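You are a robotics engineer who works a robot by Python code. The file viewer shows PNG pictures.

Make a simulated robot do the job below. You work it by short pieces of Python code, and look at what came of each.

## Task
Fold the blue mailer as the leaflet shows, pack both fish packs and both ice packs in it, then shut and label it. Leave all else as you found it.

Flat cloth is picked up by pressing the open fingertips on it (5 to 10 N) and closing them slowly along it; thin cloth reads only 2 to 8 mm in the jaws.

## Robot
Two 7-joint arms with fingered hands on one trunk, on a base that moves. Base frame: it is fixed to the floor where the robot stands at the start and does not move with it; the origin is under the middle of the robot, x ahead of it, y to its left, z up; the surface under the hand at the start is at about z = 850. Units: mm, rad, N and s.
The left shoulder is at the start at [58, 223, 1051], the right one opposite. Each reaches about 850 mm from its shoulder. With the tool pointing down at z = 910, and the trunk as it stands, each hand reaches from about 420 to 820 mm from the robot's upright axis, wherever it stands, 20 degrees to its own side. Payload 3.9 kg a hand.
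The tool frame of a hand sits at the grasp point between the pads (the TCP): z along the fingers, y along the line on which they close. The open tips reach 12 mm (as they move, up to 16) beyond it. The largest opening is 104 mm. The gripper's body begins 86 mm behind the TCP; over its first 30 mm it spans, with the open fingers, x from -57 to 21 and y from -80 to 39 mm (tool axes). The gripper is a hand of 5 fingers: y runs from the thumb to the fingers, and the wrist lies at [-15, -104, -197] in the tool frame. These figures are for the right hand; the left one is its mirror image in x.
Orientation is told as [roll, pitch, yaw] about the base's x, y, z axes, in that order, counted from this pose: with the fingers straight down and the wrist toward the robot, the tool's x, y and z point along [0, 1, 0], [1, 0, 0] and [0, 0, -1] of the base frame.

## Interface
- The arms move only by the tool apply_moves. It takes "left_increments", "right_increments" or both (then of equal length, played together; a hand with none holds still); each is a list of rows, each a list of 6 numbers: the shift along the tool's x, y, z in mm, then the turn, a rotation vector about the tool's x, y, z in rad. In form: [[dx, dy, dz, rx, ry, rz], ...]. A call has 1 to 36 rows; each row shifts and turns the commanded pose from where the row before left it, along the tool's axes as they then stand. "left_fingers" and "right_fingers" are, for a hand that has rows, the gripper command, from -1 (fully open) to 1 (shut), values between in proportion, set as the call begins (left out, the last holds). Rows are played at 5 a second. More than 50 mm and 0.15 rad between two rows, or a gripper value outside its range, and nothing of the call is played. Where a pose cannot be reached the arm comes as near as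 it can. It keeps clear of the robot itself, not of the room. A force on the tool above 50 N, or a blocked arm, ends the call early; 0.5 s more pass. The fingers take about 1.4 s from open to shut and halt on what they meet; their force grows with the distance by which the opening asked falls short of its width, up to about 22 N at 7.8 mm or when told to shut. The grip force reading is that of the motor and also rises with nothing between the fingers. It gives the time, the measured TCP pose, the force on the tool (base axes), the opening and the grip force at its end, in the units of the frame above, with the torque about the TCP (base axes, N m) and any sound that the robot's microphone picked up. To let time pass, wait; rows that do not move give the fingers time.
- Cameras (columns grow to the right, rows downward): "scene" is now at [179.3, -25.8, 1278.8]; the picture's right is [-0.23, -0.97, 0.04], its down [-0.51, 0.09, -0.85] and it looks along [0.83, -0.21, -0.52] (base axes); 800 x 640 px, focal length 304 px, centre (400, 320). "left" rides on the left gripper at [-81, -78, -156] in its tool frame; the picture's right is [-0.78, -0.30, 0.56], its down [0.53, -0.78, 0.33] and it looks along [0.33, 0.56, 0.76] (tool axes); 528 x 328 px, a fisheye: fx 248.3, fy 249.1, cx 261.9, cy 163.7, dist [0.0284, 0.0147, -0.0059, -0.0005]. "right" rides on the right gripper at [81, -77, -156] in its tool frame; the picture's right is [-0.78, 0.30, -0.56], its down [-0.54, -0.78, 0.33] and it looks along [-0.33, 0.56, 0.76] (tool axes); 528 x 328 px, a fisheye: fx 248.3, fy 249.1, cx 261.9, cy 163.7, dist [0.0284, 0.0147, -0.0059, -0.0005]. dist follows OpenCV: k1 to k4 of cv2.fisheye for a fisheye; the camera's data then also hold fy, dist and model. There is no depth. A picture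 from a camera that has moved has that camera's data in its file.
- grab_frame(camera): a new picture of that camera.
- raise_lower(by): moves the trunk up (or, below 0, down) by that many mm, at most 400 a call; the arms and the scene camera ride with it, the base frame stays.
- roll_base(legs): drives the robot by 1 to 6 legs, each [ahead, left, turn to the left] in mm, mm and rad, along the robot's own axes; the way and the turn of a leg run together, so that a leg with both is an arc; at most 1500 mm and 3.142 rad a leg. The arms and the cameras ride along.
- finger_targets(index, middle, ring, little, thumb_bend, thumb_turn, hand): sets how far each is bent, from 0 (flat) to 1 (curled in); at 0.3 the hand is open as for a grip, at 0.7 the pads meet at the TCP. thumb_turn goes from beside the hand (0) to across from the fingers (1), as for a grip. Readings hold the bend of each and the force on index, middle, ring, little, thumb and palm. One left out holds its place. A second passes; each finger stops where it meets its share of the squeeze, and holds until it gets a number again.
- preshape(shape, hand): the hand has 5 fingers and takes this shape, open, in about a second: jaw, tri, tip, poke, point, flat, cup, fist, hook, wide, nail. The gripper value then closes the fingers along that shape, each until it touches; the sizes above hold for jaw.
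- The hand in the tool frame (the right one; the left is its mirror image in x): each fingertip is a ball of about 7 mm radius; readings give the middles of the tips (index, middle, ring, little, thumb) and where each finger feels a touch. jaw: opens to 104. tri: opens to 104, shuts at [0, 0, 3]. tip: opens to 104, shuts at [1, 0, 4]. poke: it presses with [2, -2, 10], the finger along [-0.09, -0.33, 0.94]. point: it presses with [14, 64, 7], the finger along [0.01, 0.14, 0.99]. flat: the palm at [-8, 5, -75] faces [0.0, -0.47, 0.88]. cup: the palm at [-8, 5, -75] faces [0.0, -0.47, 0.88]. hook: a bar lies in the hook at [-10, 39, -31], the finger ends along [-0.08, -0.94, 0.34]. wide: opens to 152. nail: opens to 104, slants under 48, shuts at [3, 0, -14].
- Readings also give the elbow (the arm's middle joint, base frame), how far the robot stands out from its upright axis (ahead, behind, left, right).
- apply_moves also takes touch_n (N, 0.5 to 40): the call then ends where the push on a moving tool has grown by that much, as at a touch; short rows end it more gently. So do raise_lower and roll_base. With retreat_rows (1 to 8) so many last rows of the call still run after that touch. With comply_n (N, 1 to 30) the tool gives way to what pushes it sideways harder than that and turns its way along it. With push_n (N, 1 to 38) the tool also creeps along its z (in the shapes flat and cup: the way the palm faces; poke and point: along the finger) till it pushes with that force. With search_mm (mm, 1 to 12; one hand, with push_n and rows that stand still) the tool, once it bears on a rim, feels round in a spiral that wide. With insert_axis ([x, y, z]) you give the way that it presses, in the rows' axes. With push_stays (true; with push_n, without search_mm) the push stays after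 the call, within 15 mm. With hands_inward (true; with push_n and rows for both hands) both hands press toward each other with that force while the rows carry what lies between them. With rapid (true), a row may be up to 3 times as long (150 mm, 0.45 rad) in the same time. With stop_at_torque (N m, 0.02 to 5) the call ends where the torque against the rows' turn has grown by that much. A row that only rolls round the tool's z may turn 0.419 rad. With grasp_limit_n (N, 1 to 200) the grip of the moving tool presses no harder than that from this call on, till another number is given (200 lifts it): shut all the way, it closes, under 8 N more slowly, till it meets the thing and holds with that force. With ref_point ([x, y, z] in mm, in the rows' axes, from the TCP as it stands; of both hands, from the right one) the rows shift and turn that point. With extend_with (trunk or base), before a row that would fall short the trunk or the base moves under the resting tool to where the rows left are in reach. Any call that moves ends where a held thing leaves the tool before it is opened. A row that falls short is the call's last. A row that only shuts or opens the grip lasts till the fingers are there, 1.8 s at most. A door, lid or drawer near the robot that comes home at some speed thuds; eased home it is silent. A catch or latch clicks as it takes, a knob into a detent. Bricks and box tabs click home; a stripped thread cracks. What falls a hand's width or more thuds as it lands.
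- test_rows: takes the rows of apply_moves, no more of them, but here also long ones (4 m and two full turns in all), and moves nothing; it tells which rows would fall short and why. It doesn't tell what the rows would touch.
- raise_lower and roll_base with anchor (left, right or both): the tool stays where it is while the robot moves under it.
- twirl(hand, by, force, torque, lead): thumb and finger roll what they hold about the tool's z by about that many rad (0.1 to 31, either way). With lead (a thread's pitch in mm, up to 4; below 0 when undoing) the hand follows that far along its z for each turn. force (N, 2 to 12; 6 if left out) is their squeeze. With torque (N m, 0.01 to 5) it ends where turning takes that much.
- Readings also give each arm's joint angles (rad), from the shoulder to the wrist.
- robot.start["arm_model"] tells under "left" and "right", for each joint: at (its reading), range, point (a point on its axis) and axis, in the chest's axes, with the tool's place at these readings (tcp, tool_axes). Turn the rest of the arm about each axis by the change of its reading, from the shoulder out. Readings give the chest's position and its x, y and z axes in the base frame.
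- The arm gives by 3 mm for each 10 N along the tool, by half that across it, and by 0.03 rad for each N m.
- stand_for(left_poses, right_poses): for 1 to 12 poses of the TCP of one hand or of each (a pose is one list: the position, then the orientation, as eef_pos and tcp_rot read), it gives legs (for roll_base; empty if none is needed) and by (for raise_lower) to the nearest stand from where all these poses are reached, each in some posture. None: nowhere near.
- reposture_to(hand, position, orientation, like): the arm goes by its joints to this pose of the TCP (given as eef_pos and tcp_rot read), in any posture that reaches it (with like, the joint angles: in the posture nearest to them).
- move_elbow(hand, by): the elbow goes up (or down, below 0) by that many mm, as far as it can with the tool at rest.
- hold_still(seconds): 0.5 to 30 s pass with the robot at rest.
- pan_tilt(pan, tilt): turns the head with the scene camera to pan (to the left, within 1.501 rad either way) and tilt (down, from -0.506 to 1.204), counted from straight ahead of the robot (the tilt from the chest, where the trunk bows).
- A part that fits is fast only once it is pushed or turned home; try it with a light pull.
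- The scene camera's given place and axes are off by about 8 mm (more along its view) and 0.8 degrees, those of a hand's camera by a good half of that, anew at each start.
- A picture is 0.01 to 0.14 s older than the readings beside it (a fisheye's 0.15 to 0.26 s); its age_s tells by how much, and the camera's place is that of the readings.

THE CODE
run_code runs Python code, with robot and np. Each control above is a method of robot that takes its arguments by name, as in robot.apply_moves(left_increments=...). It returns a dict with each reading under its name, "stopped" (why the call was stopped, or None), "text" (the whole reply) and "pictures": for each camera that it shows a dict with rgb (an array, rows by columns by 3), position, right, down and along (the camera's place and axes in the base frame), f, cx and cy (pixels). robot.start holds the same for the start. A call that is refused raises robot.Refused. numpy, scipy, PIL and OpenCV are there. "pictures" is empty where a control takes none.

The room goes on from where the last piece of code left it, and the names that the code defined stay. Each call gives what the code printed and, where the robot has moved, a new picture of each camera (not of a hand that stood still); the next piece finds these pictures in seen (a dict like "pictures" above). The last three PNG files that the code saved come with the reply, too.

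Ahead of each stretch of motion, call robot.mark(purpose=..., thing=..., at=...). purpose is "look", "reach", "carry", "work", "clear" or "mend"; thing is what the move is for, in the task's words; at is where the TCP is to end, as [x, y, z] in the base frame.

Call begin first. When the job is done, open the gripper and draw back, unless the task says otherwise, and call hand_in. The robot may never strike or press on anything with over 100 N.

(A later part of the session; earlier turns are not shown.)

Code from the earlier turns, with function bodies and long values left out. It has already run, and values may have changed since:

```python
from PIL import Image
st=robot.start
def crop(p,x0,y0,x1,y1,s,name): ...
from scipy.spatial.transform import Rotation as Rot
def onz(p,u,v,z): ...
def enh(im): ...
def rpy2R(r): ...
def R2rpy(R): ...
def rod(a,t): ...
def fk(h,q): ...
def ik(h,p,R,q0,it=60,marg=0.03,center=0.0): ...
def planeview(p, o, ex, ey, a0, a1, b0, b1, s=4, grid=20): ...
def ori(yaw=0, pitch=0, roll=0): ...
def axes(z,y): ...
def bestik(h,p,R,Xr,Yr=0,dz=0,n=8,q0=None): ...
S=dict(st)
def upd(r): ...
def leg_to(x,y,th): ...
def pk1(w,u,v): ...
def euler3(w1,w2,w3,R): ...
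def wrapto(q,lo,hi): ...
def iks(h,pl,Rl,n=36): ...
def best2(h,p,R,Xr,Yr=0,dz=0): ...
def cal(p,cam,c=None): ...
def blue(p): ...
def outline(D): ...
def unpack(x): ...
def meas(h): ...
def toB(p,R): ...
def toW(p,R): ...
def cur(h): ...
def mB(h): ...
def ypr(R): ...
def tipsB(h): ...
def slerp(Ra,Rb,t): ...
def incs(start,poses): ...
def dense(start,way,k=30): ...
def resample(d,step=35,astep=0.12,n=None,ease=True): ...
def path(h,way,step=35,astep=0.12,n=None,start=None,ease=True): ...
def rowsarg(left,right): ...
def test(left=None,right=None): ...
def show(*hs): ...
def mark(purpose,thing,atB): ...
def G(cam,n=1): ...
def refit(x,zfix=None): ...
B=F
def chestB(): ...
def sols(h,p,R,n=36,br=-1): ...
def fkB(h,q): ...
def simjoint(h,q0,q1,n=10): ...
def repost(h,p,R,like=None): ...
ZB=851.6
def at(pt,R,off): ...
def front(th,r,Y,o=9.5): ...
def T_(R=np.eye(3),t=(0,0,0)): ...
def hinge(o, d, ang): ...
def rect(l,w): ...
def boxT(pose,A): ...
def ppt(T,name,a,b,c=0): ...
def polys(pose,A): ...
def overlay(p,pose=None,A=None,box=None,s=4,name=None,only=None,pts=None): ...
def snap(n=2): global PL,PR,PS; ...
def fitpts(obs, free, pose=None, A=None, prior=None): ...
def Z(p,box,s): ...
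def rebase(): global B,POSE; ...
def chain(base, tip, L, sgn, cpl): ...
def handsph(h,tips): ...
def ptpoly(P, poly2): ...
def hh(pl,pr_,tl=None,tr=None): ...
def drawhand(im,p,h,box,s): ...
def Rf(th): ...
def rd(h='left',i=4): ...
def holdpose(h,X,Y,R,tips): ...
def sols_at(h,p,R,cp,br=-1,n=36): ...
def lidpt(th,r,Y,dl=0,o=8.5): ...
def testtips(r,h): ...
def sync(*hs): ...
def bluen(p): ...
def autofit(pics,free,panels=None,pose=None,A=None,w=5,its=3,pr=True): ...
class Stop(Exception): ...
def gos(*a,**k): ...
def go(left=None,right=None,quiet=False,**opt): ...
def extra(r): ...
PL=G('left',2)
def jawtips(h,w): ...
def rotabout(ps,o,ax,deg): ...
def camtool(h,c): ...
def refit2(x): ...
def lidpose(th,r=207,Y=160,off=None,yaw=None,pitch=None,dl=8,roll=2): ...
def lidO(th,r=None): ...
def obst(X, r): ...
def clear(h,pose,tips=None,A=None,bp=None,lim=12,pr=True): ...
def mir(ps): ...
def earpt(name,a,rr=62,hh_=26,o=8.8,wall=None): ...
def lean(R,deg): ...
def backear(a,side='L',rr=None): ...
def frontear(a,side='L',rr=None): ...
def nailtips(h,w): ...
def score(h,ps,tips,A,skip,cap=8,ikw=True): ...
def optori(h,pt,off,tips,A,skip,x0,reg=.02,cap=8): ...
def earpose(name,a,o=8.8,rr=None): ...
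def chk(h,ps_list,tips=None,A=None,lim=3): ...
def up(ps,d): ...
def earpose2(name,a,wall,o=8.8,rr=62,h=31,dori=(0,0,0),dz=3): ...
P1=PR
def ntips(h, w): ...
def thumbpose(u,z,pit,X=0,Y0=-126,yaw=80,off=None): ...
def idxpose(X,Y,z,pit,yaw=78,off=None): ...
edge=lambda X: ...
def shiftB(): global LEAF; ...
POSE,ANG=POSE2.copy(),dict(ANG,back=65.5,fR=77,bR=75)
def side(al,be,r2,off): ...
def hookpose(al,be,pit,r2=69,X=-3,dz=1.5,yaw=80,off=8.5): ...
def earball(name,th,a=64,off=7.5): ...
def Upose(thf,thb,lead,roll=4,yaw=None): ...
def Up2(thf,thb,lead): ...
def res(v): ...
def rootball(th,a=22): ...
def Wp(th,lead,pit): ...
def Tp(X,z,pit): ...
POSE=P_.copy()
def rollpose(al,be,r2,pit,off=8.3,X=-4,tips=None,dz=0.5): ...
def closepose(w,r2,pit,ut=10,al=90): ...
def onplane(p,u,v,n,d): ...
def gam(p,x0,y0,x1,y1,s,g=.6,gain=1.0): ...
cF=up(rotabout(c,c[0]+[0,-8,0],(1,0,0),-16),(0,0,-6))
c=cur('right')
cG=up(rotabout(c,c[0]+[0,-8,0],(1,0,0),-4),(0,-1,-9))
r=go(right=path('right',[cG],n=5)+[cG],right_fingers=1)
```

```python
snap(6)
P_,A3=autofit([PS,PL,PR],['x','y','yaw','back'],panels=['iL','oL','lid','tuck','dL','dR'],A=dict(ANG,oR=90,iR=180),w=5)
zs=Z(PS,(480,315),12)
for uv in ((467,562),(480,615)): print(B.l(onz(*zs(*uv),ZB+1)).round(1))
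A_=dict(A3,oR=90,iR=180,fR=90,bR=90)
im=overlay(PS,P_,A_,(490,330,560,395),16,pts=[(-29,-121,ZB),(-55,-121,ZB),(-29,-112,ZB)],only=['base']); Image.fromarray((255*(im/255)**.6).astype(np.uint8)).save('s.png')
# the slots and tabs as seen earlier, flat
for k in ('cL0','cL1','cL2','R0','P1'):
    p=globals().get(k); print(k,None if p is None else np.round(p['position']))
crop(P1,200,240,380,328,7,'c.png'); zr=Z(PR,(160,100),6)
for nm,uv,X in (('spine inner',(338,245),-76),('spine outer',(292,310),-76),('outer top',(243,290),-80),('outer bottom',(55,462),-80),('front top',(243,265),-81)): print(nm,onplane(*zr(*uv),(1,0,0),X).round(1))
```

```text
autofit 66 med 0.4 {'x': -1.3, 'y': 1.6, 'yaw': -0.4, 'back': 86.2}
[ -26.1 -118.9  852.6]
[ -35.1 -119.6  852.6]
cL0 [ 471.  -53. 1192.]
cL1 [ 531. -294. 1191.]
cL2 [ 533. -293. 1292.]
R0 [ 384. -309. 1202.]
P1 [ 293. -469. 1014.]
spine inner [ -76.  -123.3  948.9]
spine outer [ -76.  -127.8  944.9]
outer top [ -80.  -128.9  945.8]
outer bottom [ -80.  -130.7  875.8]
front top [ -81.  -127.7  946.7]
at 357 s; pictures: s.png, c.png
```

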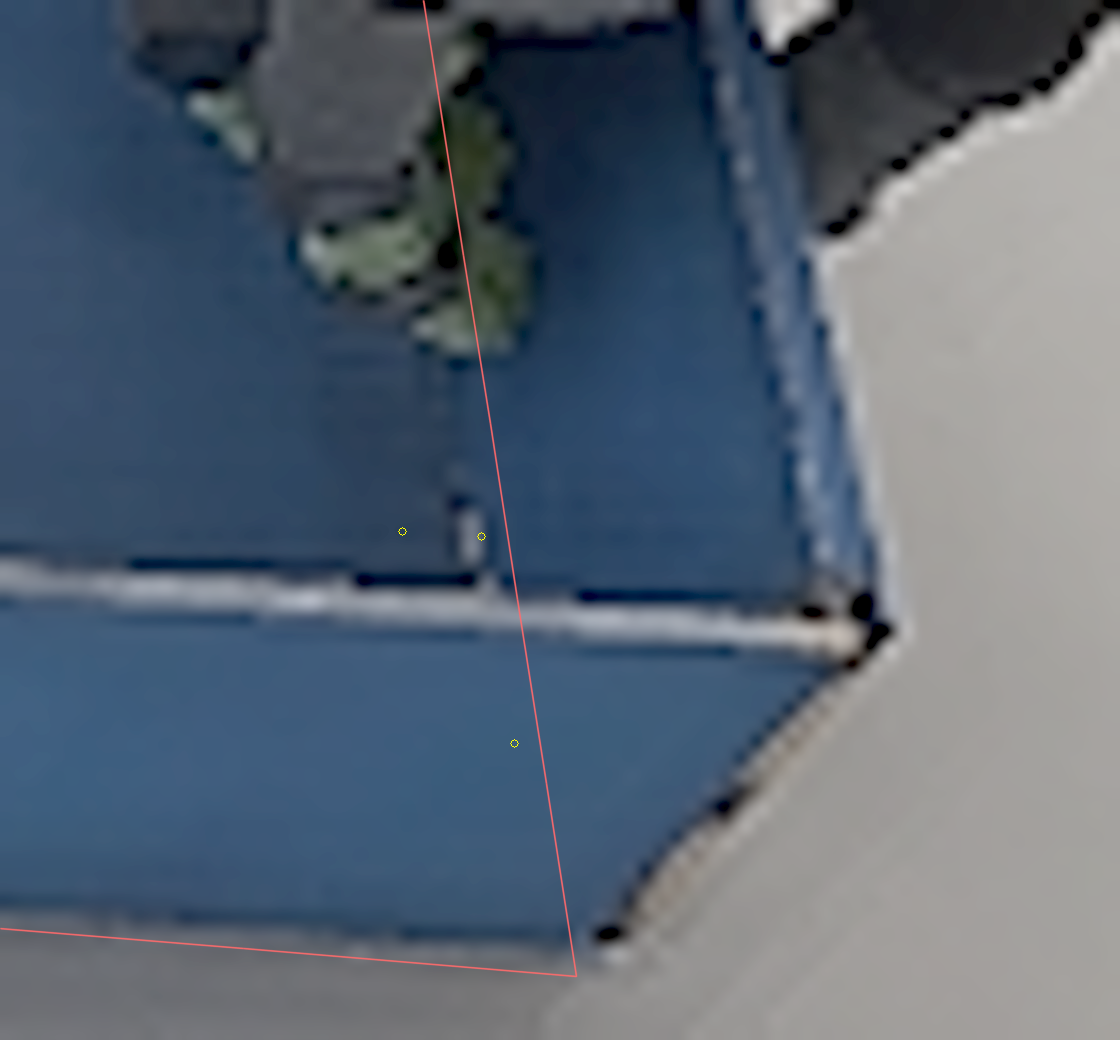

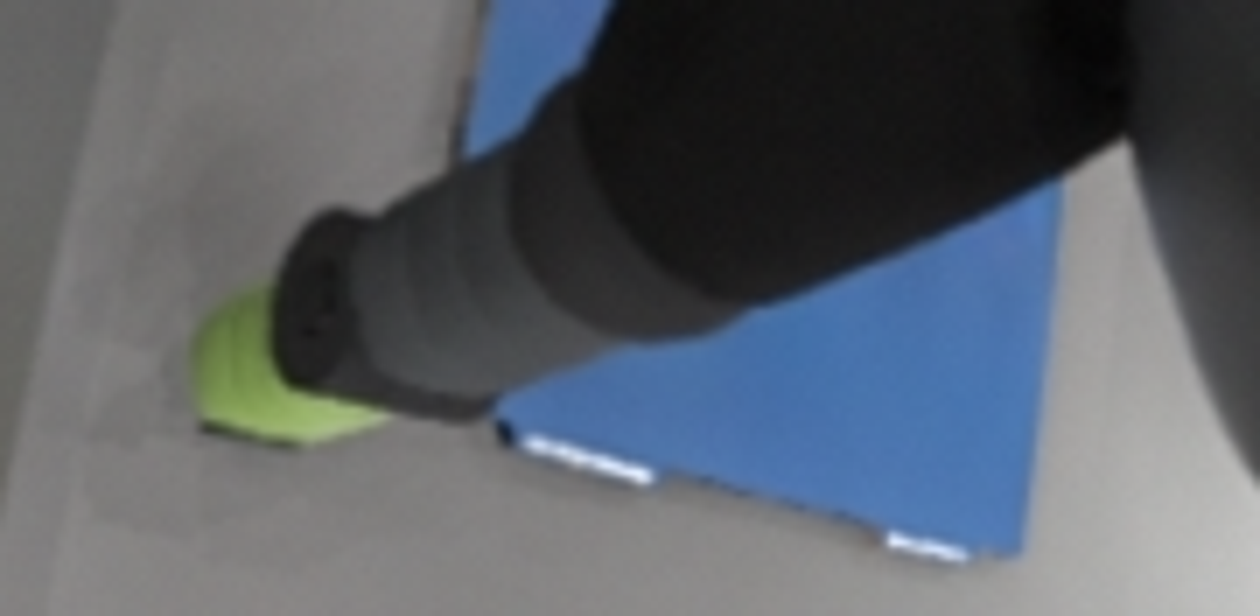

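```python
c=cur('right'); cH=up(rotabout(c,c[0]+[0,-8,10],(1,0,0),-3),(0,-1,-7.5))
r=go(right=path('right',[cH],n=5)+[cH]*2,right_fingers=1); print(tipsB('right').round(1)[[0,1,2,4]],S['right_finger_force'])
snap(4); Image.fromarray(gam(PR,160,100,340,260,6,.7,1.3)).save('c.png'); Image.fromarray(gam(PS,480,315,570,395,12,.6,1.3)).save('s.png')
```

```text
t 358.8 stopped: None
  > left_mean force: [-0.86, -1.88, 16.82]
  > left_touch: [-, [7.9, 62.9, 9.6], -, -, [2.2, -82.4, -8.3]]
  > right_mean force: [-2.53, 0.58, 27.21]
  > right_touch: [[5.7, 5.0, 3.8], [-11.5, 6.5, 3.3], [-27.0, 6.4, -0.7], -, [0.9, -4.6, -0.2]]
right pos [  -6.2 -124.6  874. ] ypr [ 87.7 -11.5  -1.1] err [ 0.8  1.9 13.3] 0.9 F [-2.5 -0.8 27. ] w 13.3 ff [13.8, 5.5, 0.5, 0.0, 20.5, 0.0] q [ 0.8   1.02 -0.82  2.02  1.48 -1.38 -0.64]
[[ -12.1 -115.9  870.4]
 [   5.6 -115.6  870.1]
 [  21.5 -113.8  872.8]
 [  -7.4 -133.1  875. ]] 21.7
at 359 s; pictures: scene, right, c.png, s.png
```

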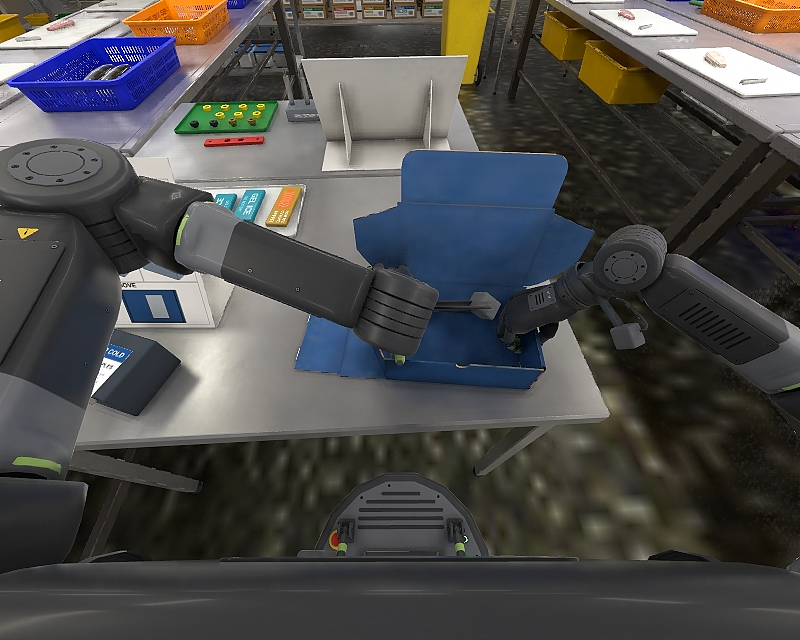

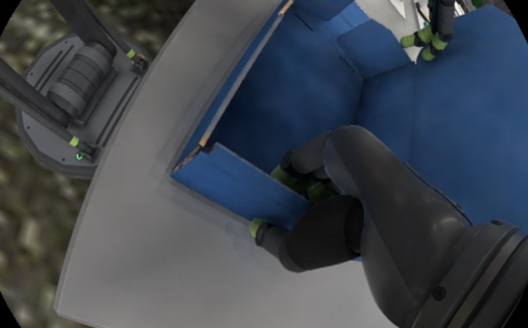

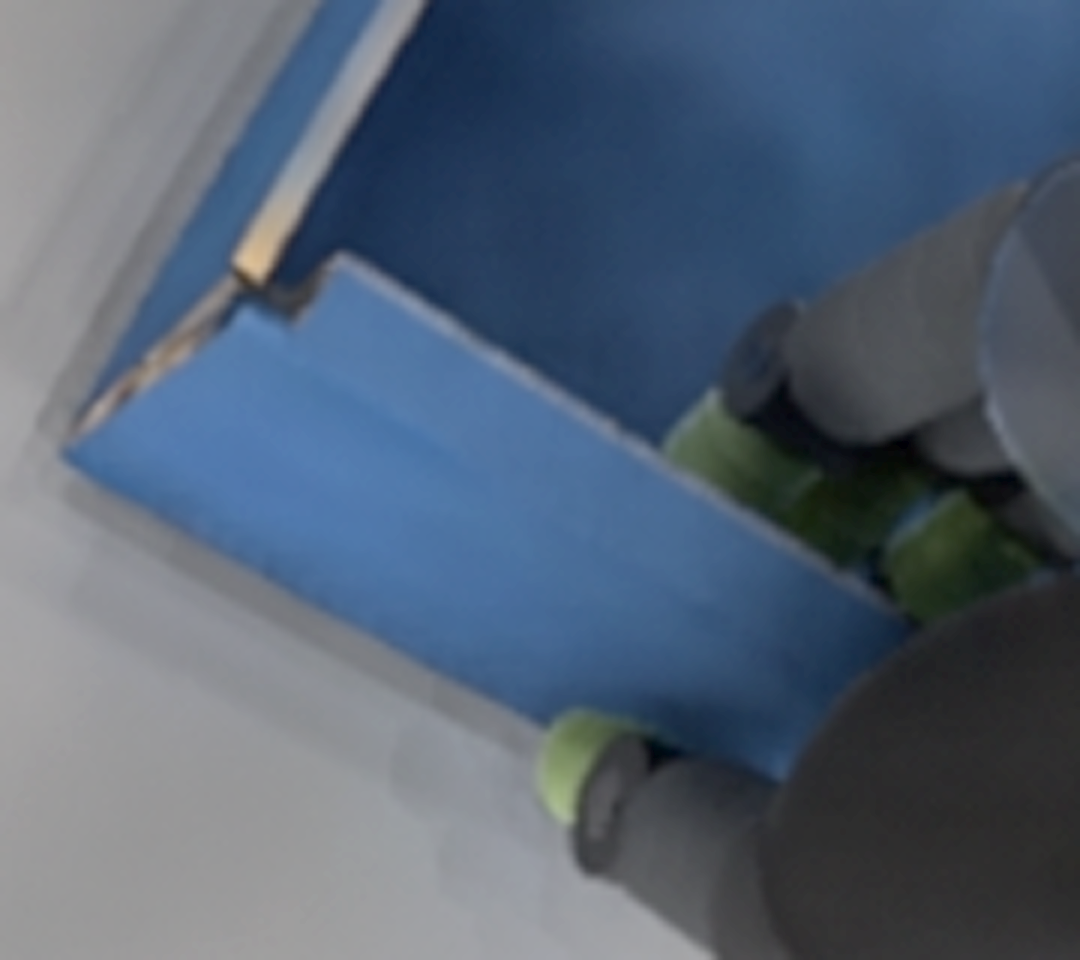

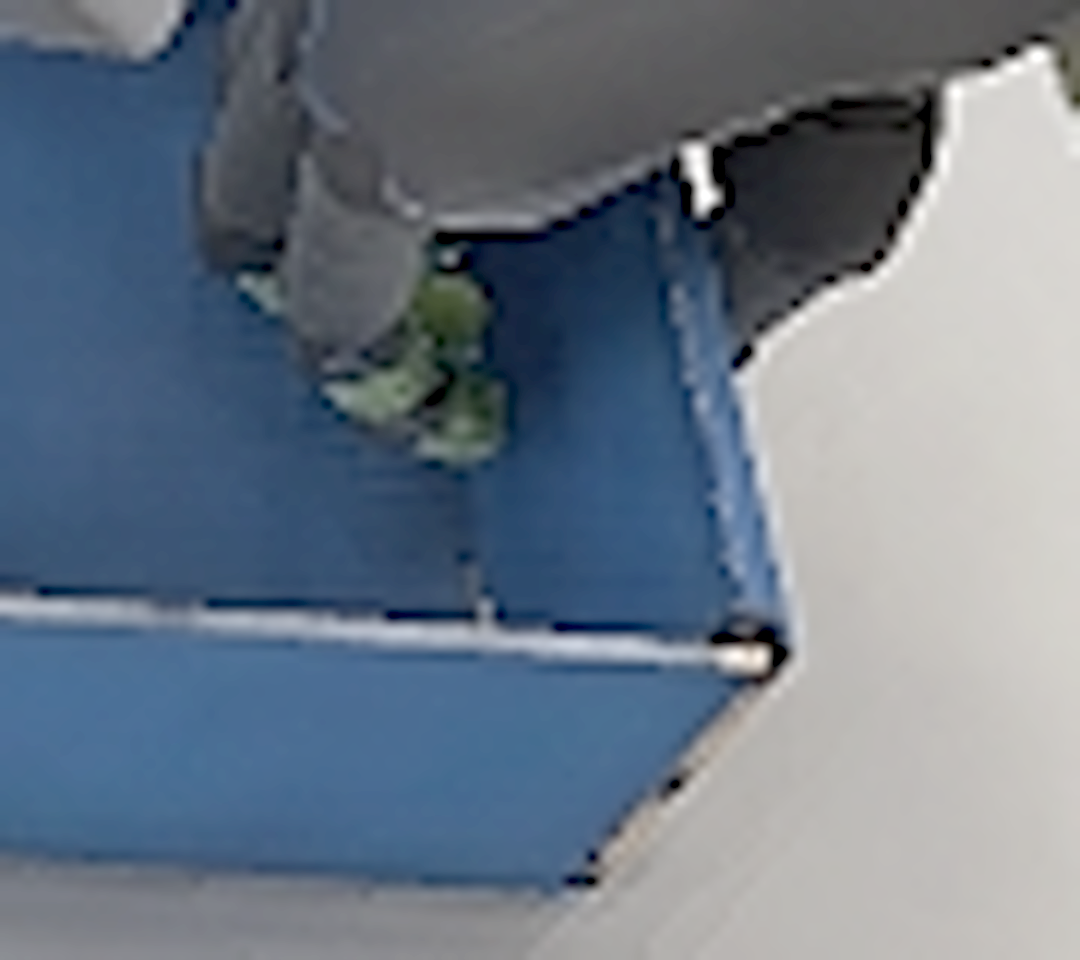

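```python
c=cur('right'); cI=up(c,(0,0,-9))
r=go(right=path('right',[cI],n=5)+[cI]*2,right_fingers=1); print(tipsB('right').round(1)[[0,1,2,4]],S['right_finger_force'])
snap(4); Image.fromarray(gam(PR,160,100,340,260,6,.7,1.3)).save('c.png'); Image.fromarray(gam(PS,480,315,570,395,12,.6,1.3)).save('s.png')
```

```text
t 360.3 stopped: None
  > left_mean force: [-1.46, -1.76, 16.13]
  > left_touch: [-, [8.5, 63.6, 8.2], -, -, [3.1, -82.2, -7.9]]
  > right_mean force: [-1.21, 0.07, 28.26]
  > right_touch: [[6.1, 5.0, 2.1], [-11.0, 6.2, 2.5], [-27.4, 6.3, 0.3], -, [0.5, -4.6, 0.3]]
right pos [  -5.6 -122.8  866.5] ypr [ 87.7 -11.4  -1.2] err [ 1.4  3.7 14.8] 1.0 F [-1.5  0.1 27. ] w 13.4 ff [14.2, 5.7, 0.4, 0.1, 20.7, 0.0] q [ 0.78  1.02 -0.83  2.01  1.46 -1.36 -0.65]
[[ -11.5 -114.1  862.9]
 [   6.2 -113.7  862.6]
 [  22.1 -112.   865.3]
 [  -6.1 -131.4  866. ]] 22.1
at 360 s; pictures: scene, right, c.png, s.png
```

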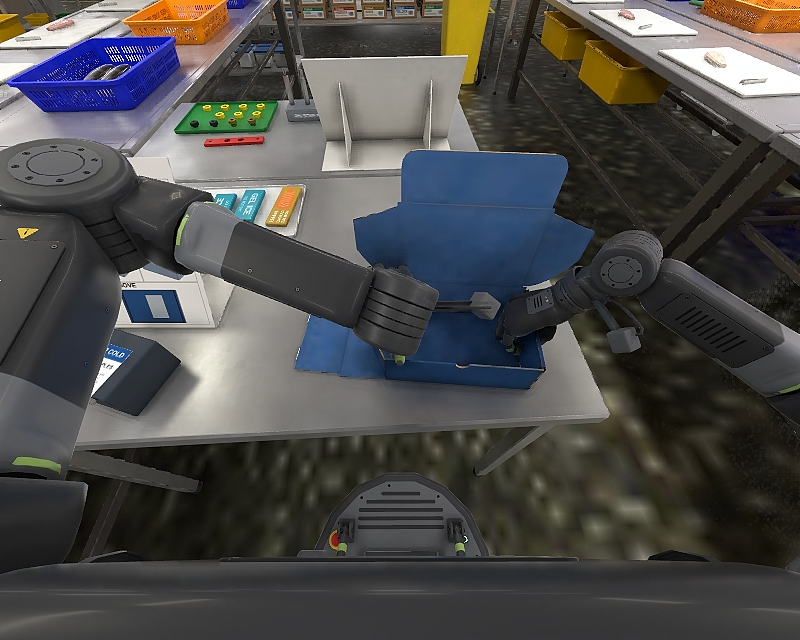

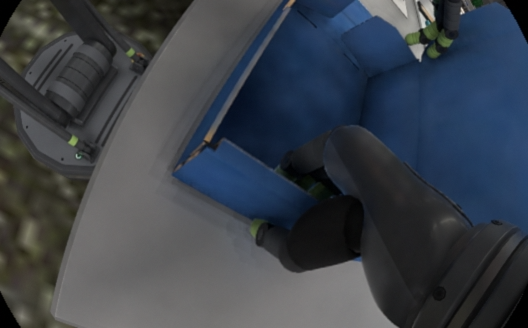

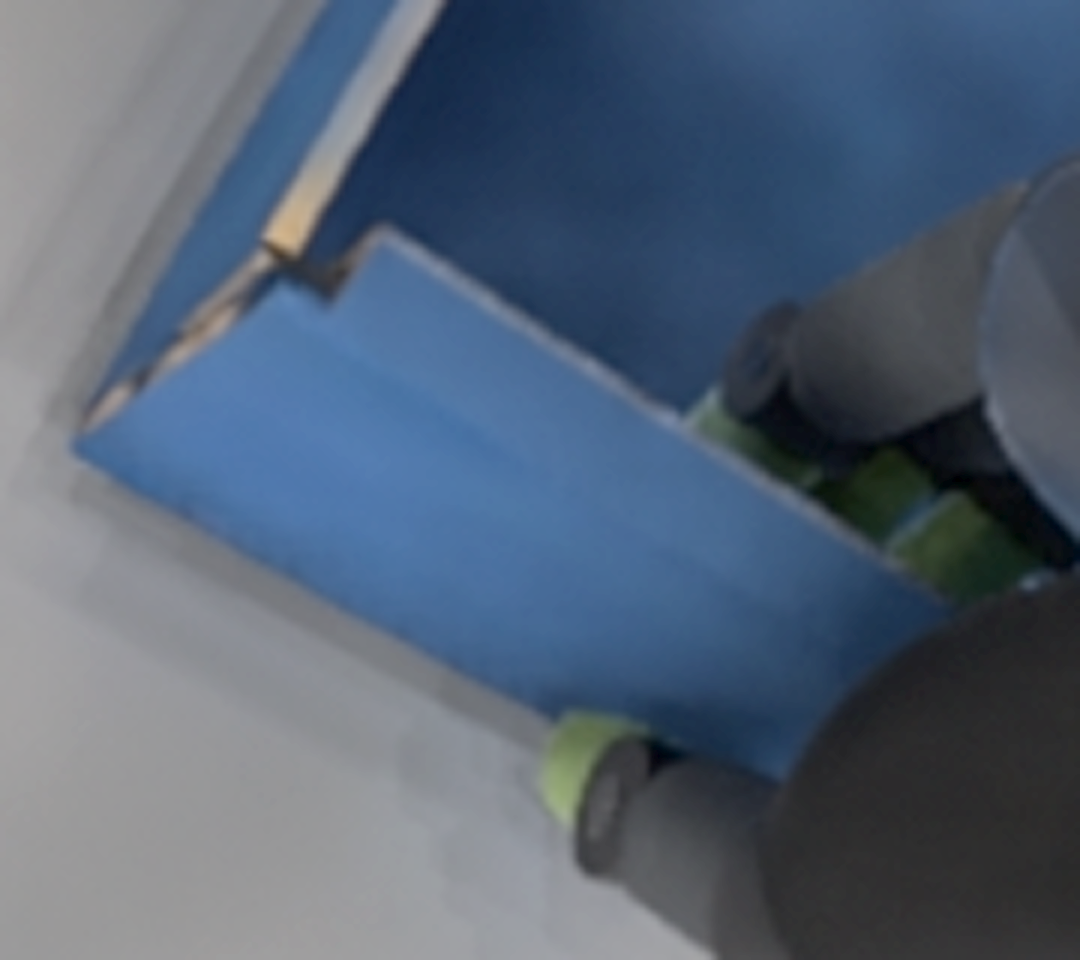

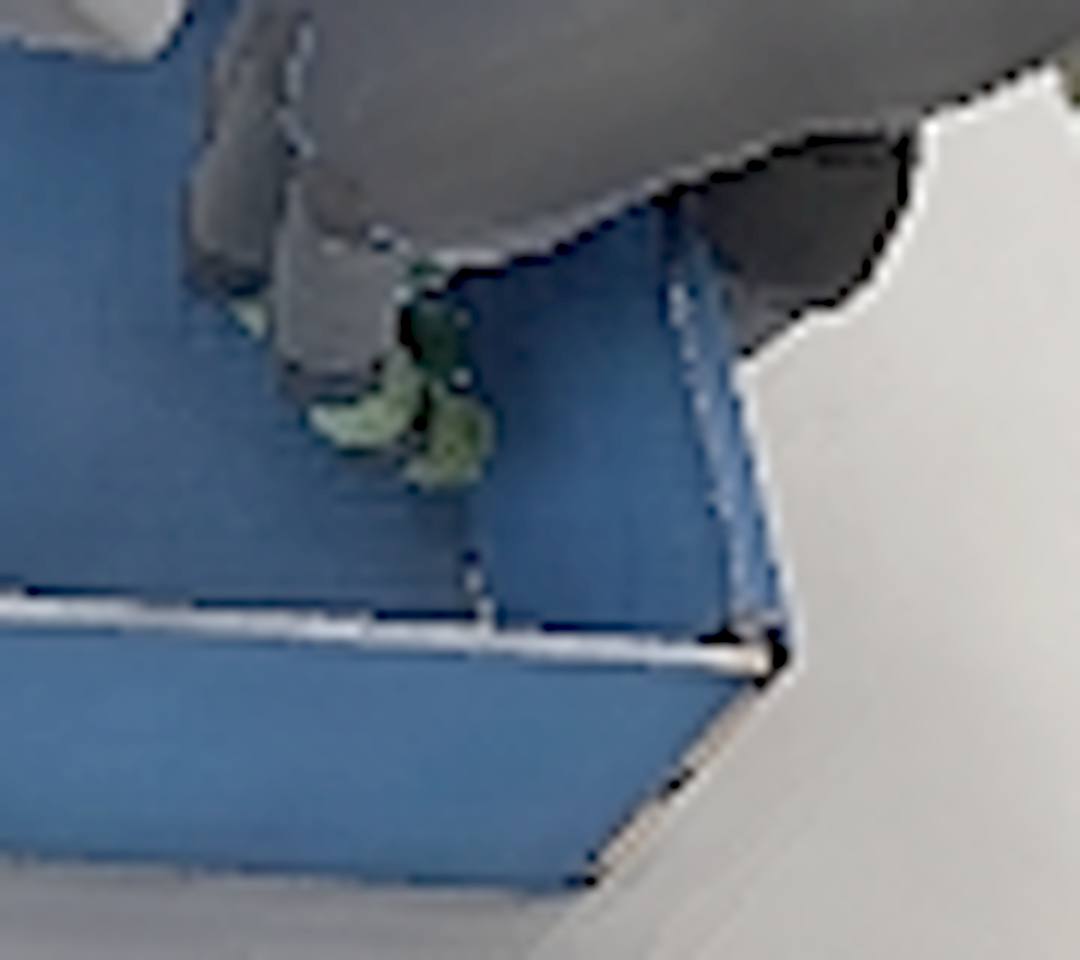

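```python
m=mB('right'); cJ=(np.array([-7,-122,872.]),ori(88,-6,0))
r=go(right=path('right',[cJ],n=2,ease=False)+[cJ],right_fingers=1-26/52); print(tipsB('right').round(1)[[0,1,2,4]],S['right_finger_force'])
snap(4); Image.fromarray(gam(PR,160,100,340,260,6,.7,1.3)).save('c.png'); Image.fromarray(gam(PS,480,315,570,395,12,.6,1.3)).save('s.png')
```

```text
t 362.1 stopped: None
  > left_touch: [[-10.5, 88.6, -8.9], [7.8, 63.0, 9.5], -, -, [2.8, -82.1, -8.3]]
  > right_touch: [-, [-11.4, 14.7, 5.7], -, -, -]
right pos [  -6.7 -123.2  871.4] ypr [88.2 -6.2 -0.3] err [ 0.3 -1.2 -0.6] 0.5 F [1.6 0.9 0.6] w 26.6 ff [0.2, 0.8, 0.2, 0.1, 0.1, 0.0] q [ 0.75  1.06 -0.78  2.    1.56 -1.31 -0.72]
[[ -12.2 -102.9  864.6]
 [   4.4 -102.9  865.7]
 [  21.9 -103.2  869.4]
 [  -7.2 -144.   871.5]] 0.0
at 362 s; pictures: scene, right, c.png, s.png
```

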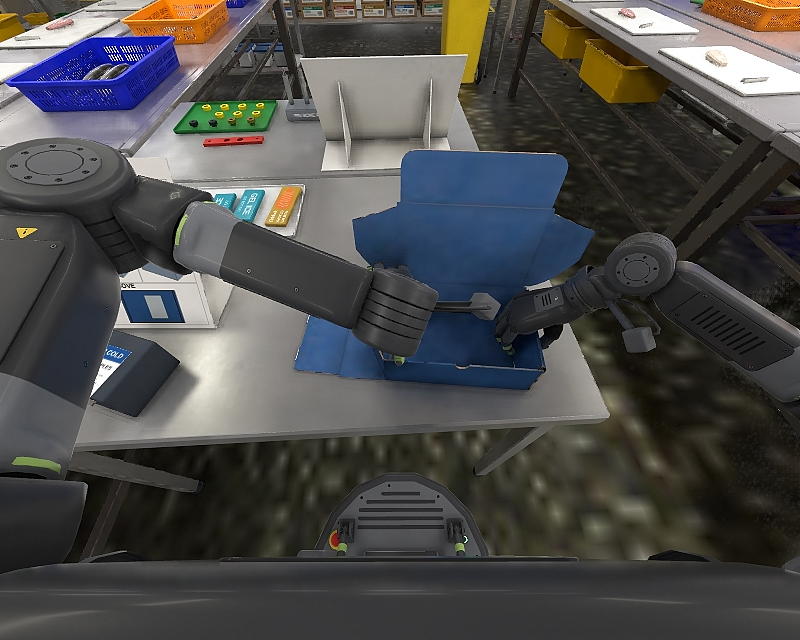

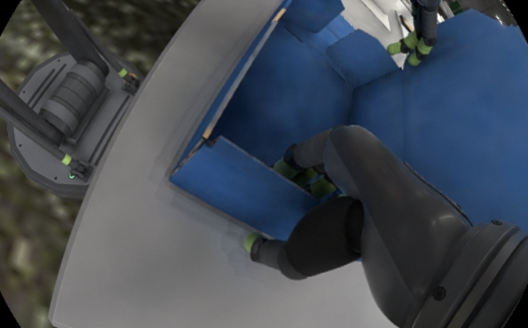

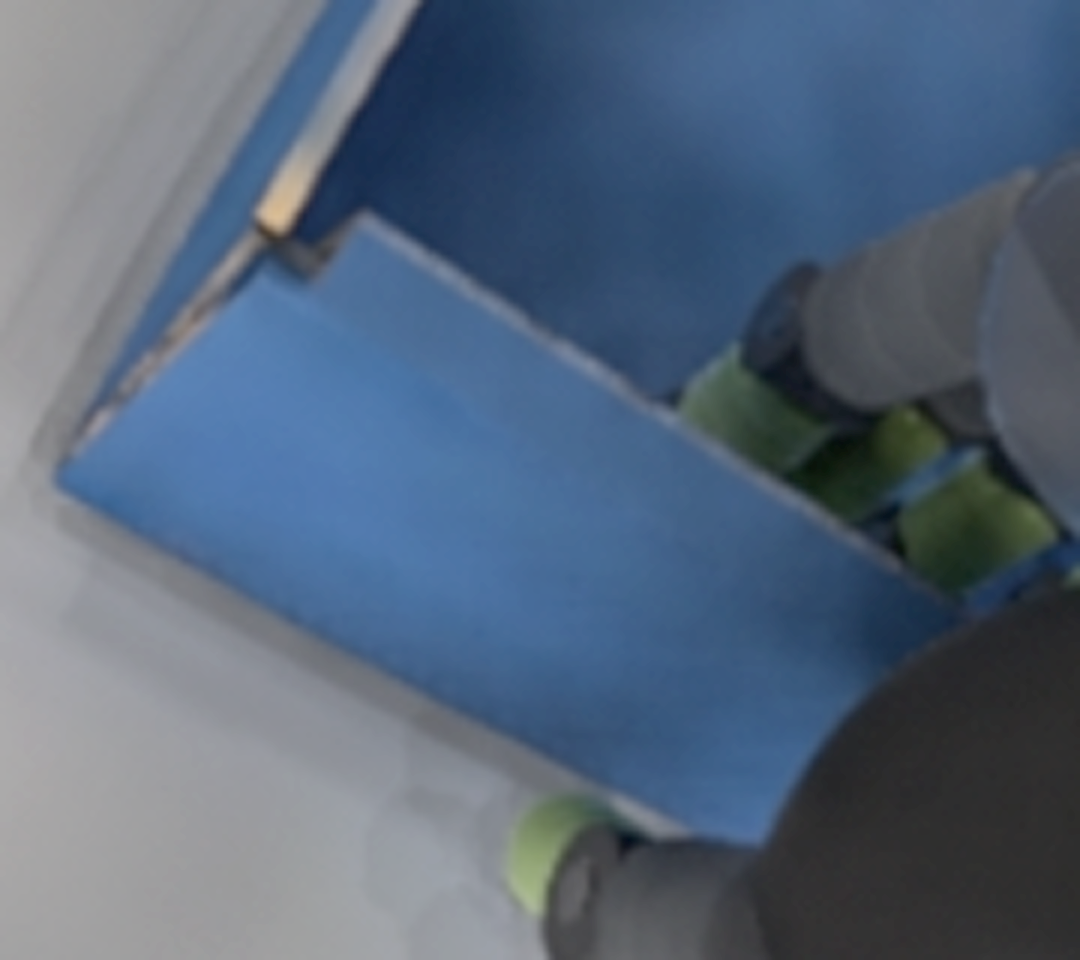

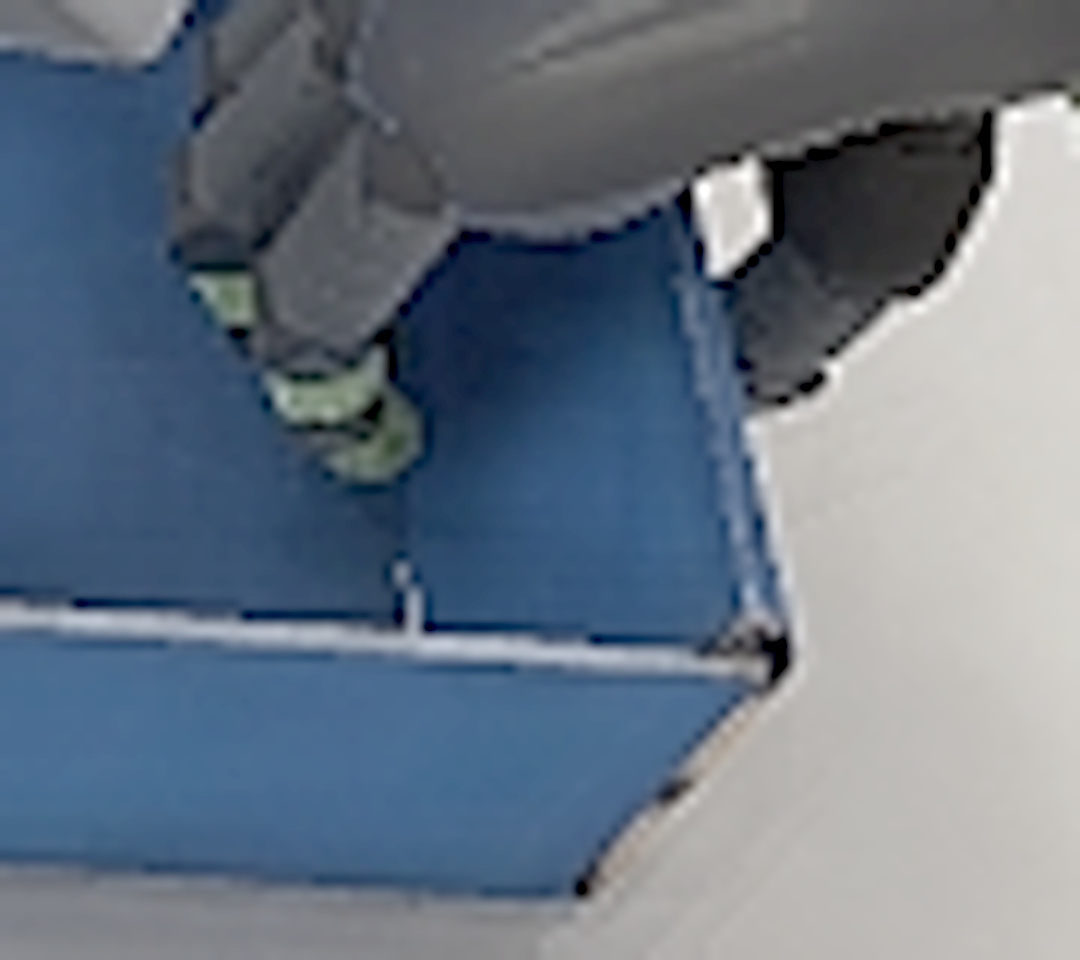

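```python
t13=jawtips('right',6)
def pinchpose(z,pit,Y=-123.2,X=-7): return at((X,Y,z),Rot.from_euler('x',np.radians(pit)).as_matrix()@ori(88,0,0),(0,.5,3))
for pit in (15,20,25,30):
    for z in (875,870,865):
        print(pit,z,end=''); clear('right',pinchpose(z,pit),t13,dict(ANG,oR=90,iR=180,fR=90,bR=90),lim=1)
mark('mend','right inner wall of the mailer: its tabs',pinchpose(870,24)[0])
k1=pinchpose(886,24)
go(right=path('right',[k1],n=5))
r=go(right=[k1]+list(path('right',[pinchpose(866,24)],n=6,start=k1)),right_fingers=1); print(tipsB('right').round(1)[[0,1,2,4]],S['right_finger_force'])
snap(4); Image.fromarray(gam(PR,130,70,370,300,5,.7,1.3)).save('c.png'); Image.fromarray(gam(PS,480,305,580,395,11,.6,1.3)).save('s.png')
```

```text
15 875   right iR/little3:-5, iR/ring3:-3, sR/little1:-3, iR/little1:-3, iR/middle3:-3, bR/little3:-2, iR/index3:-2, oR/thumb3:-2, iR/little2:-2
15 870   right iR/little3:-5, sR/little1:-4, iR/little1:-4, iR/ring3:-3, iR/middle3:-3, bR/little3:-2, iR/index3:-2, oR/thumb3:-2, iR/little2:-2
15 865   right iR/little3:-5, iR/little1:-5, sR/little1:-5, iR/ring3:-3, iR/middle3:-3, bR/little3:-2, iR/index3:-2, oR/thumb3:-2, iR/little2:-2
20 875   right sR/little1:-8, iR/little1:-8, iR/little3:-7, iR/little2:-5, bR/little3:-4, iR/ring3:-4, bR/little1:-3, iR/middle3:-3, iR/index3:-2
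20 870   right iR/little1:-8, iR/little3:-7, sR/little1:-7, iR/little2:-5, bR/little1:-5, bR/little3:-4, iR/ring3:-4, oR/little1:-3, iR/middle3:-3
20 865   right iR/little1:-11, sR/little1:-10, iR/little3:-7, bR/little1:-7, iR/little2:-5, oR/little1:-5, sR/ring1:-4, iR/ring1:-4, bR/little3:-4
25 875   right iR/little1:-10, iR/little2:-10, sR/little1:-9, iR/little3:-8, oR/little1:-7, bR/little1:-7, bR/little2:-7, bR/little3:-5, iR/ring3:-4
25 870   right bR/little1:-10, iR/little1:-10, iR/little2:-10, iR/little3:-8, oR/little1:-7, sR/little1:-7, sR/ring1:-7, iR/ring1:-7, bR/little2:-7
25 865   right oR/little1:-11, sR/little1:-10, bR/little1:-10, iR/little1:-10, iR/little2:-10, iR/little3:-8, iR/ring1:-8, sR/index1:-7, iR/index1:-7
30 875   right bR/little2:-9, bR/little1:-9, sR/ring1:-9, iR/ring1:-9, oR/little1:-8, sR/little1:-8, iR/index1:-8, sR/index1:-8, oR/little2:-8
30 870   right sR/middle1:-10, iR/middle1:-10, sR/index1:-9, iR/index1:-9, bR/little2:-9, iR/ring1:-9, bR/little1:-9, oR/little1:-9, oR/little2:-8
30 865   right iR/index1:-10, iR/middle1:-10, sR/ring1:-9, bR/little2:-9, iR/ring1:-9, bR/little1:-9, oR/little1:-9, sR/middle1:-9, oR/little2:-8
t 363.5 stopped: None
  > left_touch: [[-9.4, 88.6, -8.9], [7.7, 63.1, 9.1], -, -, [2.5, -81.9, -7.4]]
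  > right_touch: [-, [-10.7, 14.2, 1.5], [-28.5, 15.0, -1.0], [-48.7, 25.0, -42.9], -]
right pos [  -8.4 -123.4  888.4] ypr [88.1 23.8  1.1] err [-1.4  1.5 -0.1] 0.4 F [-0.7  2.9 -1.1] w 26.6 ff [0.0, 0.9, 0.6, 2.0, 0.0, 0.1] q [ 0.44  1.18 -0.56  1.84  2.18 -1.06 -1.28]
t 366.0 stopped: None
  > left_touch: [-, [7.9, 63.6, 9.1], -, -, [2.5, -80.8, -7.7]]
  > right_touch: [[8.7, 26.2, -45.5], [-11.1, 8.7, -0.6], [-27.8, 9.9, -2.9], [-48.2, 28.1, -43.9], [1.4, -2.9, 3.3]]
right pos [  -8.4 -127.   882.2] ypr [88.3 22.5  0.2] err [-1.4 -2.1 13.7] 1.6 F [-3.  -2.3 31.3] w 16.9 ff [24.0, 1.6, 1.0, 8.2, 29.4, 0.0] q [ 0.44  1.17 -0.57  1.84  2.15 -1.07 -1.28]
[[ -14.2 -113.5  886.2]
 [   2.7 -113.9  885.5]
 [  19.7 -114.7  888.1]
 [  -8.1 -133.4  879. ]] 22.4
at 366 s; pictures: scene, right, c.png, s.png
```

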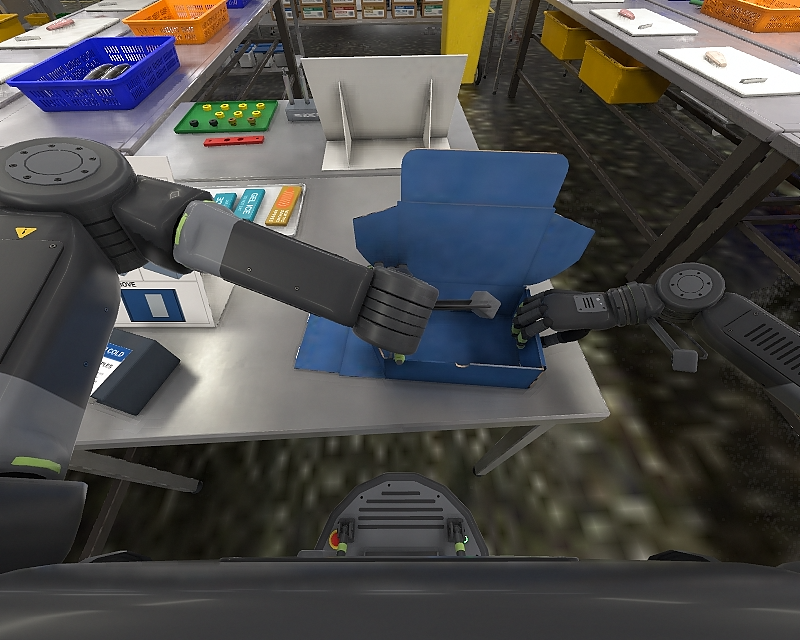

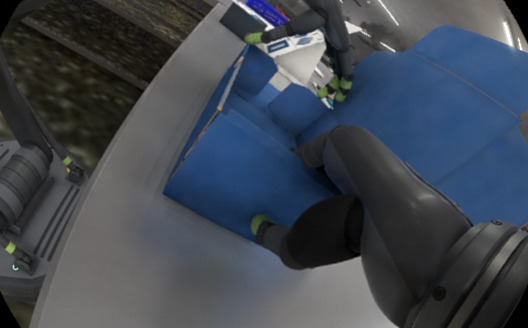

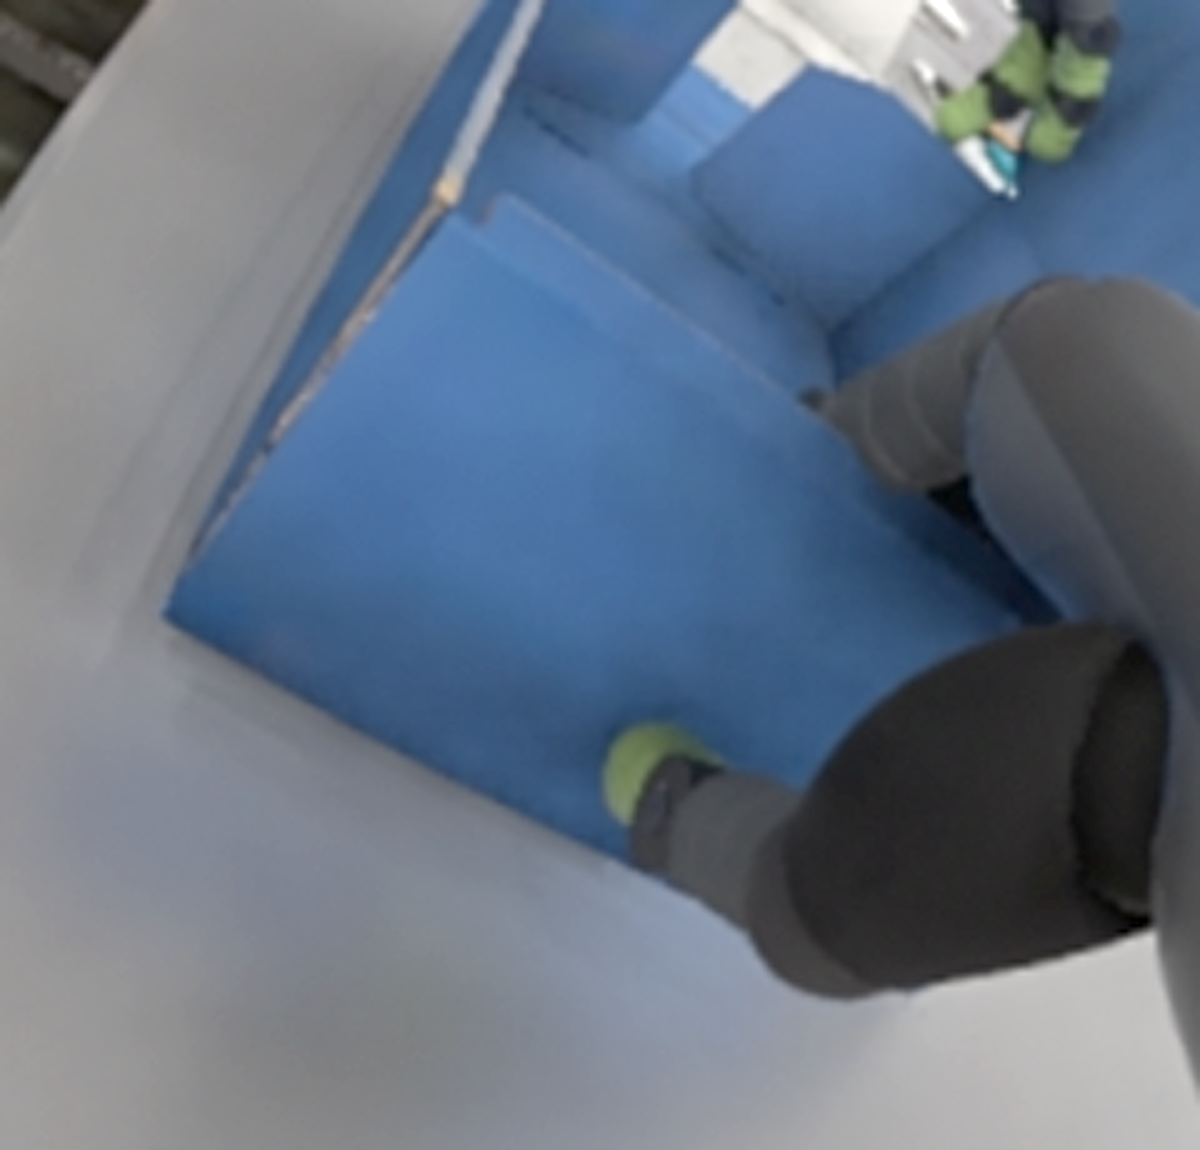

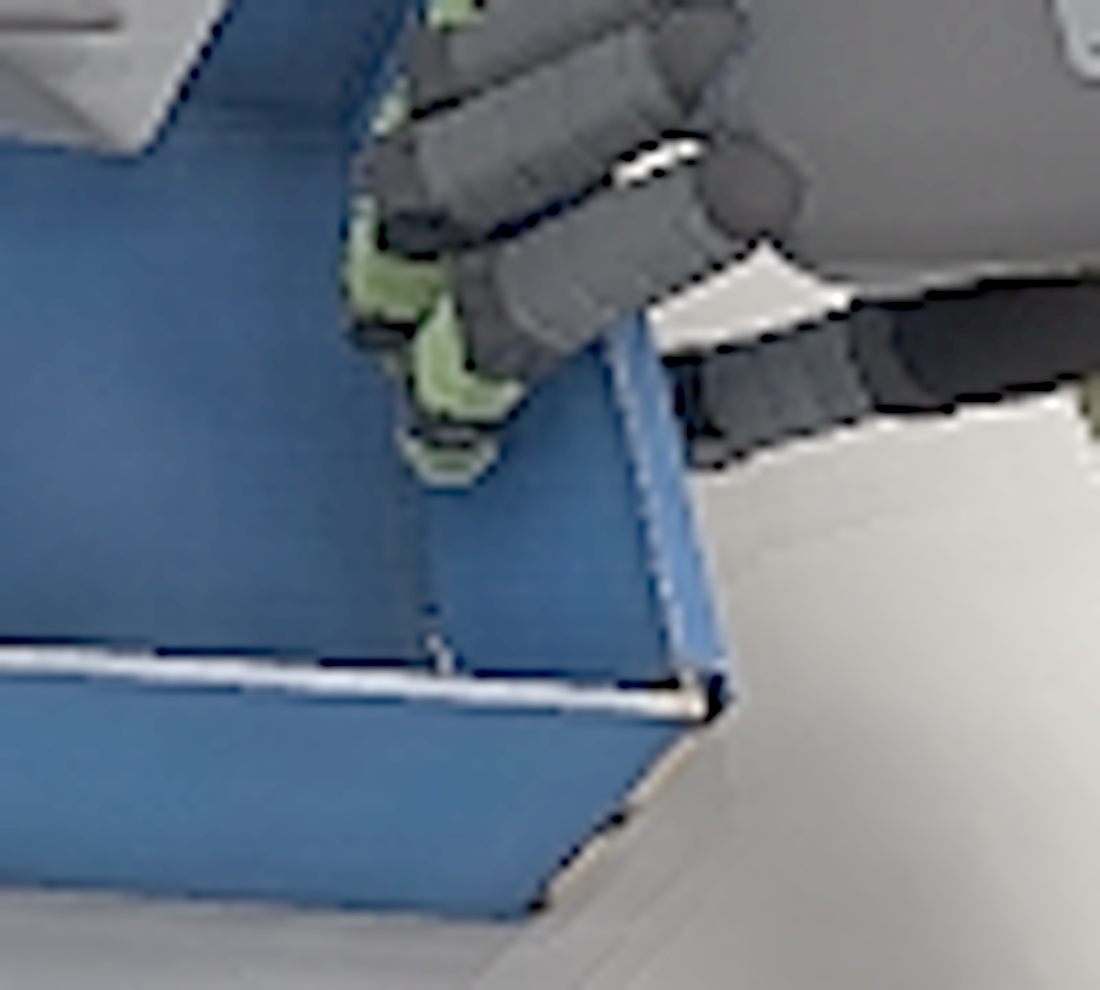

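```python
import inspect
print(S.keys())
snap(200)
```

```text
dict_keys(['stopped', 'text', 'clock', 'left_eef_pos', 'left_tcp_rot', 'left_wrist_force', 'left_wrist_torque', 'left_gripper_width', 'left_finger_force', 'left_shape', 'left_bend', 'left_finger forces', 'left_fingertips', 'left_joint angles', 'left_elbow', 'right_eef_pos', 'right_tcp_rot', 'right_wrist_force', 'right_wrist_torque', 'right_gripper_width', 'right_finger_force', 'right_shape', 'right_bend', 'right_finger forces', 'right_fingertips', 'right_joint angles', 'right_elbow', 'trunk travel left (down, up)', 'robot x, y, heading', 'stands out', 'chest position', 'chest axes', 'head pan, tilt', 'pictures', 'arm_model', "right joints allow a turn about the tool's z of", 'right_touch', 'stopped in row 6 (right hand)', "left joints allow a turn about the tool's z of", 'left_touch', 'left_mean force', 'right_mean force', 'right_still pressing with', 'stopped in row 4 (right hand)', 'stopped in row 4 (left hand)', 'stopped in row 3 (right hand)', 'stopped in row 2 (left hand)', 'stopped in row 3 (left hand)'])
at 366 s; pictures: none, as the robot has not moved
```

```python
Image.fromarray(gam(PS,250,220,650,540,3,.8)).save('a.png')
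Image.fromarray(gam(PR,0,0,528,328,2.2,.7)).save('b.png')
Image.fromarray(gam(PL,0,0,528,328,2.2,.7)).save('c.png')
show(); print(tipsB('right').round(1)); print(tipsB('left').round(1)); print(S['right_touch'], S['left_touch']); print(ANG,POSE)
print(S['text'])
```

```text
left pos [ -3.6 108.  933.4] ypr [8.2 6.  1.7] err [-3.5 -0.3  8.8] 0.3 F [ 0.2 -2.6 16.8] w 149.8 ff [0.3, 6.9, 0.0, 0.0, 9.0, 0.0] q [ 1.69  0.27 -1.8   2.15  0.84 -1.68  1.97]
right pos [  -8.4 -127.   882.2] ypr [88.3 22.5  0.2] err [-1.4 -2.1 13.7] 1.6 F [-3.  -2.3 31.3] w 16.9 ff [24.0, 1.6, 1.0, 8.2, 29.4, 0.0] q [ 0.44  1.17 -0.57  1.84  2.15 -1.07 -1.28]
[[ -14.2 -113.5  886.2]
 [   2.7 -113.9  885.5]
 [  19.7 -114.7  888.1]
 [  34.3 -111.1  903.9]
 [  -8.1 -133.4  879. ]]
[[ 78.3 113.5 955.7]
 [ 55.4 126.4 938.4]
 [ 73.8 147.  959. ]
 [ 63.  161.9 979.5]
 [-86.2  98.4 937.8]]
[[8.7, 26.2, -45.5], [-11.1, 8.7, -0.6], [-27.8, 9.9, -2.9], [-48.2, 28.1, -43.9], [1.4, -2.9, 3.3]] [None, [7.9, 63.6, 9.1], None, None, [2.5, -80.8, -7.7]]
{'front': 88.5, 'back': 86, 'lid': -2, 'tuck': -1, 'fL': np.float64(61.63570309981534), 'fR': 87, 'bL': 80, 'bR': 86, 'dL': 0, 'dR': 0, 'oL': 0, 'oR': 47, 'iL': 0, 'iR': 13.5} [  0.    0.  851.2   0.    0.    0. ]
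clock: 366.0
left_eef_pos: [627.1, -257.3, 933.4]
left_tcp_rot: [0.03, -0.105, -0.294]
left_wrist_force: [-0.9, -2.5, 16.8]
left_wrist_torque: [0.15, 0.25, 0.23]
left_gripper_width: 149.8
left_finger_force: 8.2
left_shape: fingers
left_bend: [0.14, 0.29, 0.13, 0.0, 0.0, 1.0]
left_finger forces: [0.3, 6.9, 0.0, 0.0, 9.0, 0.0]
left_fingertips: [[-5.8, 83.7, -13.8], [9.7, 61.2, 1.7], [28.0, 84.4, -16.0], [45.0, 78.0, -36.8], [2.8, -82.2, -13.0]]
left_touch: [-, [7.9, 63.6, 9.1], -, -, [2.5, -80.8, -7.7]]
left_joint angles: [1.693, 0.271, -1.801, 2.152, 0.836, -1.676, 1.972]
left_elbow: [681.0, 30.2, 1183.6]
right_eef_pos: [523.1, -468.0, 882.2]
right_tcp_rot: [0.003, -0.393, 1.104]
right_wrist_force: [-3.7, -0.8, 31.3]
right_wrist_torque: [-0.98, 0.35, 0.21]
right_gripper_width: 16.9
right_finger_force: 22.4
right_shape: jaw
right_bend: [0.68, 0.66, 0.64, 0.59, 0.66, 1.0]
right_finger forces: [24.0, 1.6, 1.0, 8.2, 29.4, 0.0]
right_fingertips: [[6.1, 13.8, 1.4], [-10.8, 13.6, 2.0], [-27.8, 14.3, -0.5], [-42.2, 24.1, -13.6], [-0.5, -7.2, 0.5]]
right_touch: [[8.7, 26.2, -45.5], [-11.1, 8.7, -0.6], [-27.8, 9.9, -2.9], [-48.2, 28.1, -43.9], [1.4, -2.9, 3.3]]
right_joint angles: [0.44, 1.169, -0.569, 1.838, 2.155, -1.068, -1.285]
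right_elbow: [162.4, -641.8, 1042.0]
right joints allow a turn about the tool's z of: [0.698, -2.443]
trunk travel left (down, up): [-279.0, 112.0]
robot x, y, heading: [255.6, -120.5, -0.355]
stands out: [485.0, 381.0, 359.0, 597.0]
chest position: [236.6, -116.8, 1164.9]
chest axes: [[0.9367, -0.3475, -0.0429], [0.3478, 0.9376, 0.0006], [0.04, -0.0155, 0.9991]]
head pan, tilt: [0.0, 0.918]
at 366 s; pictures: a.png, b.png, c.png
```

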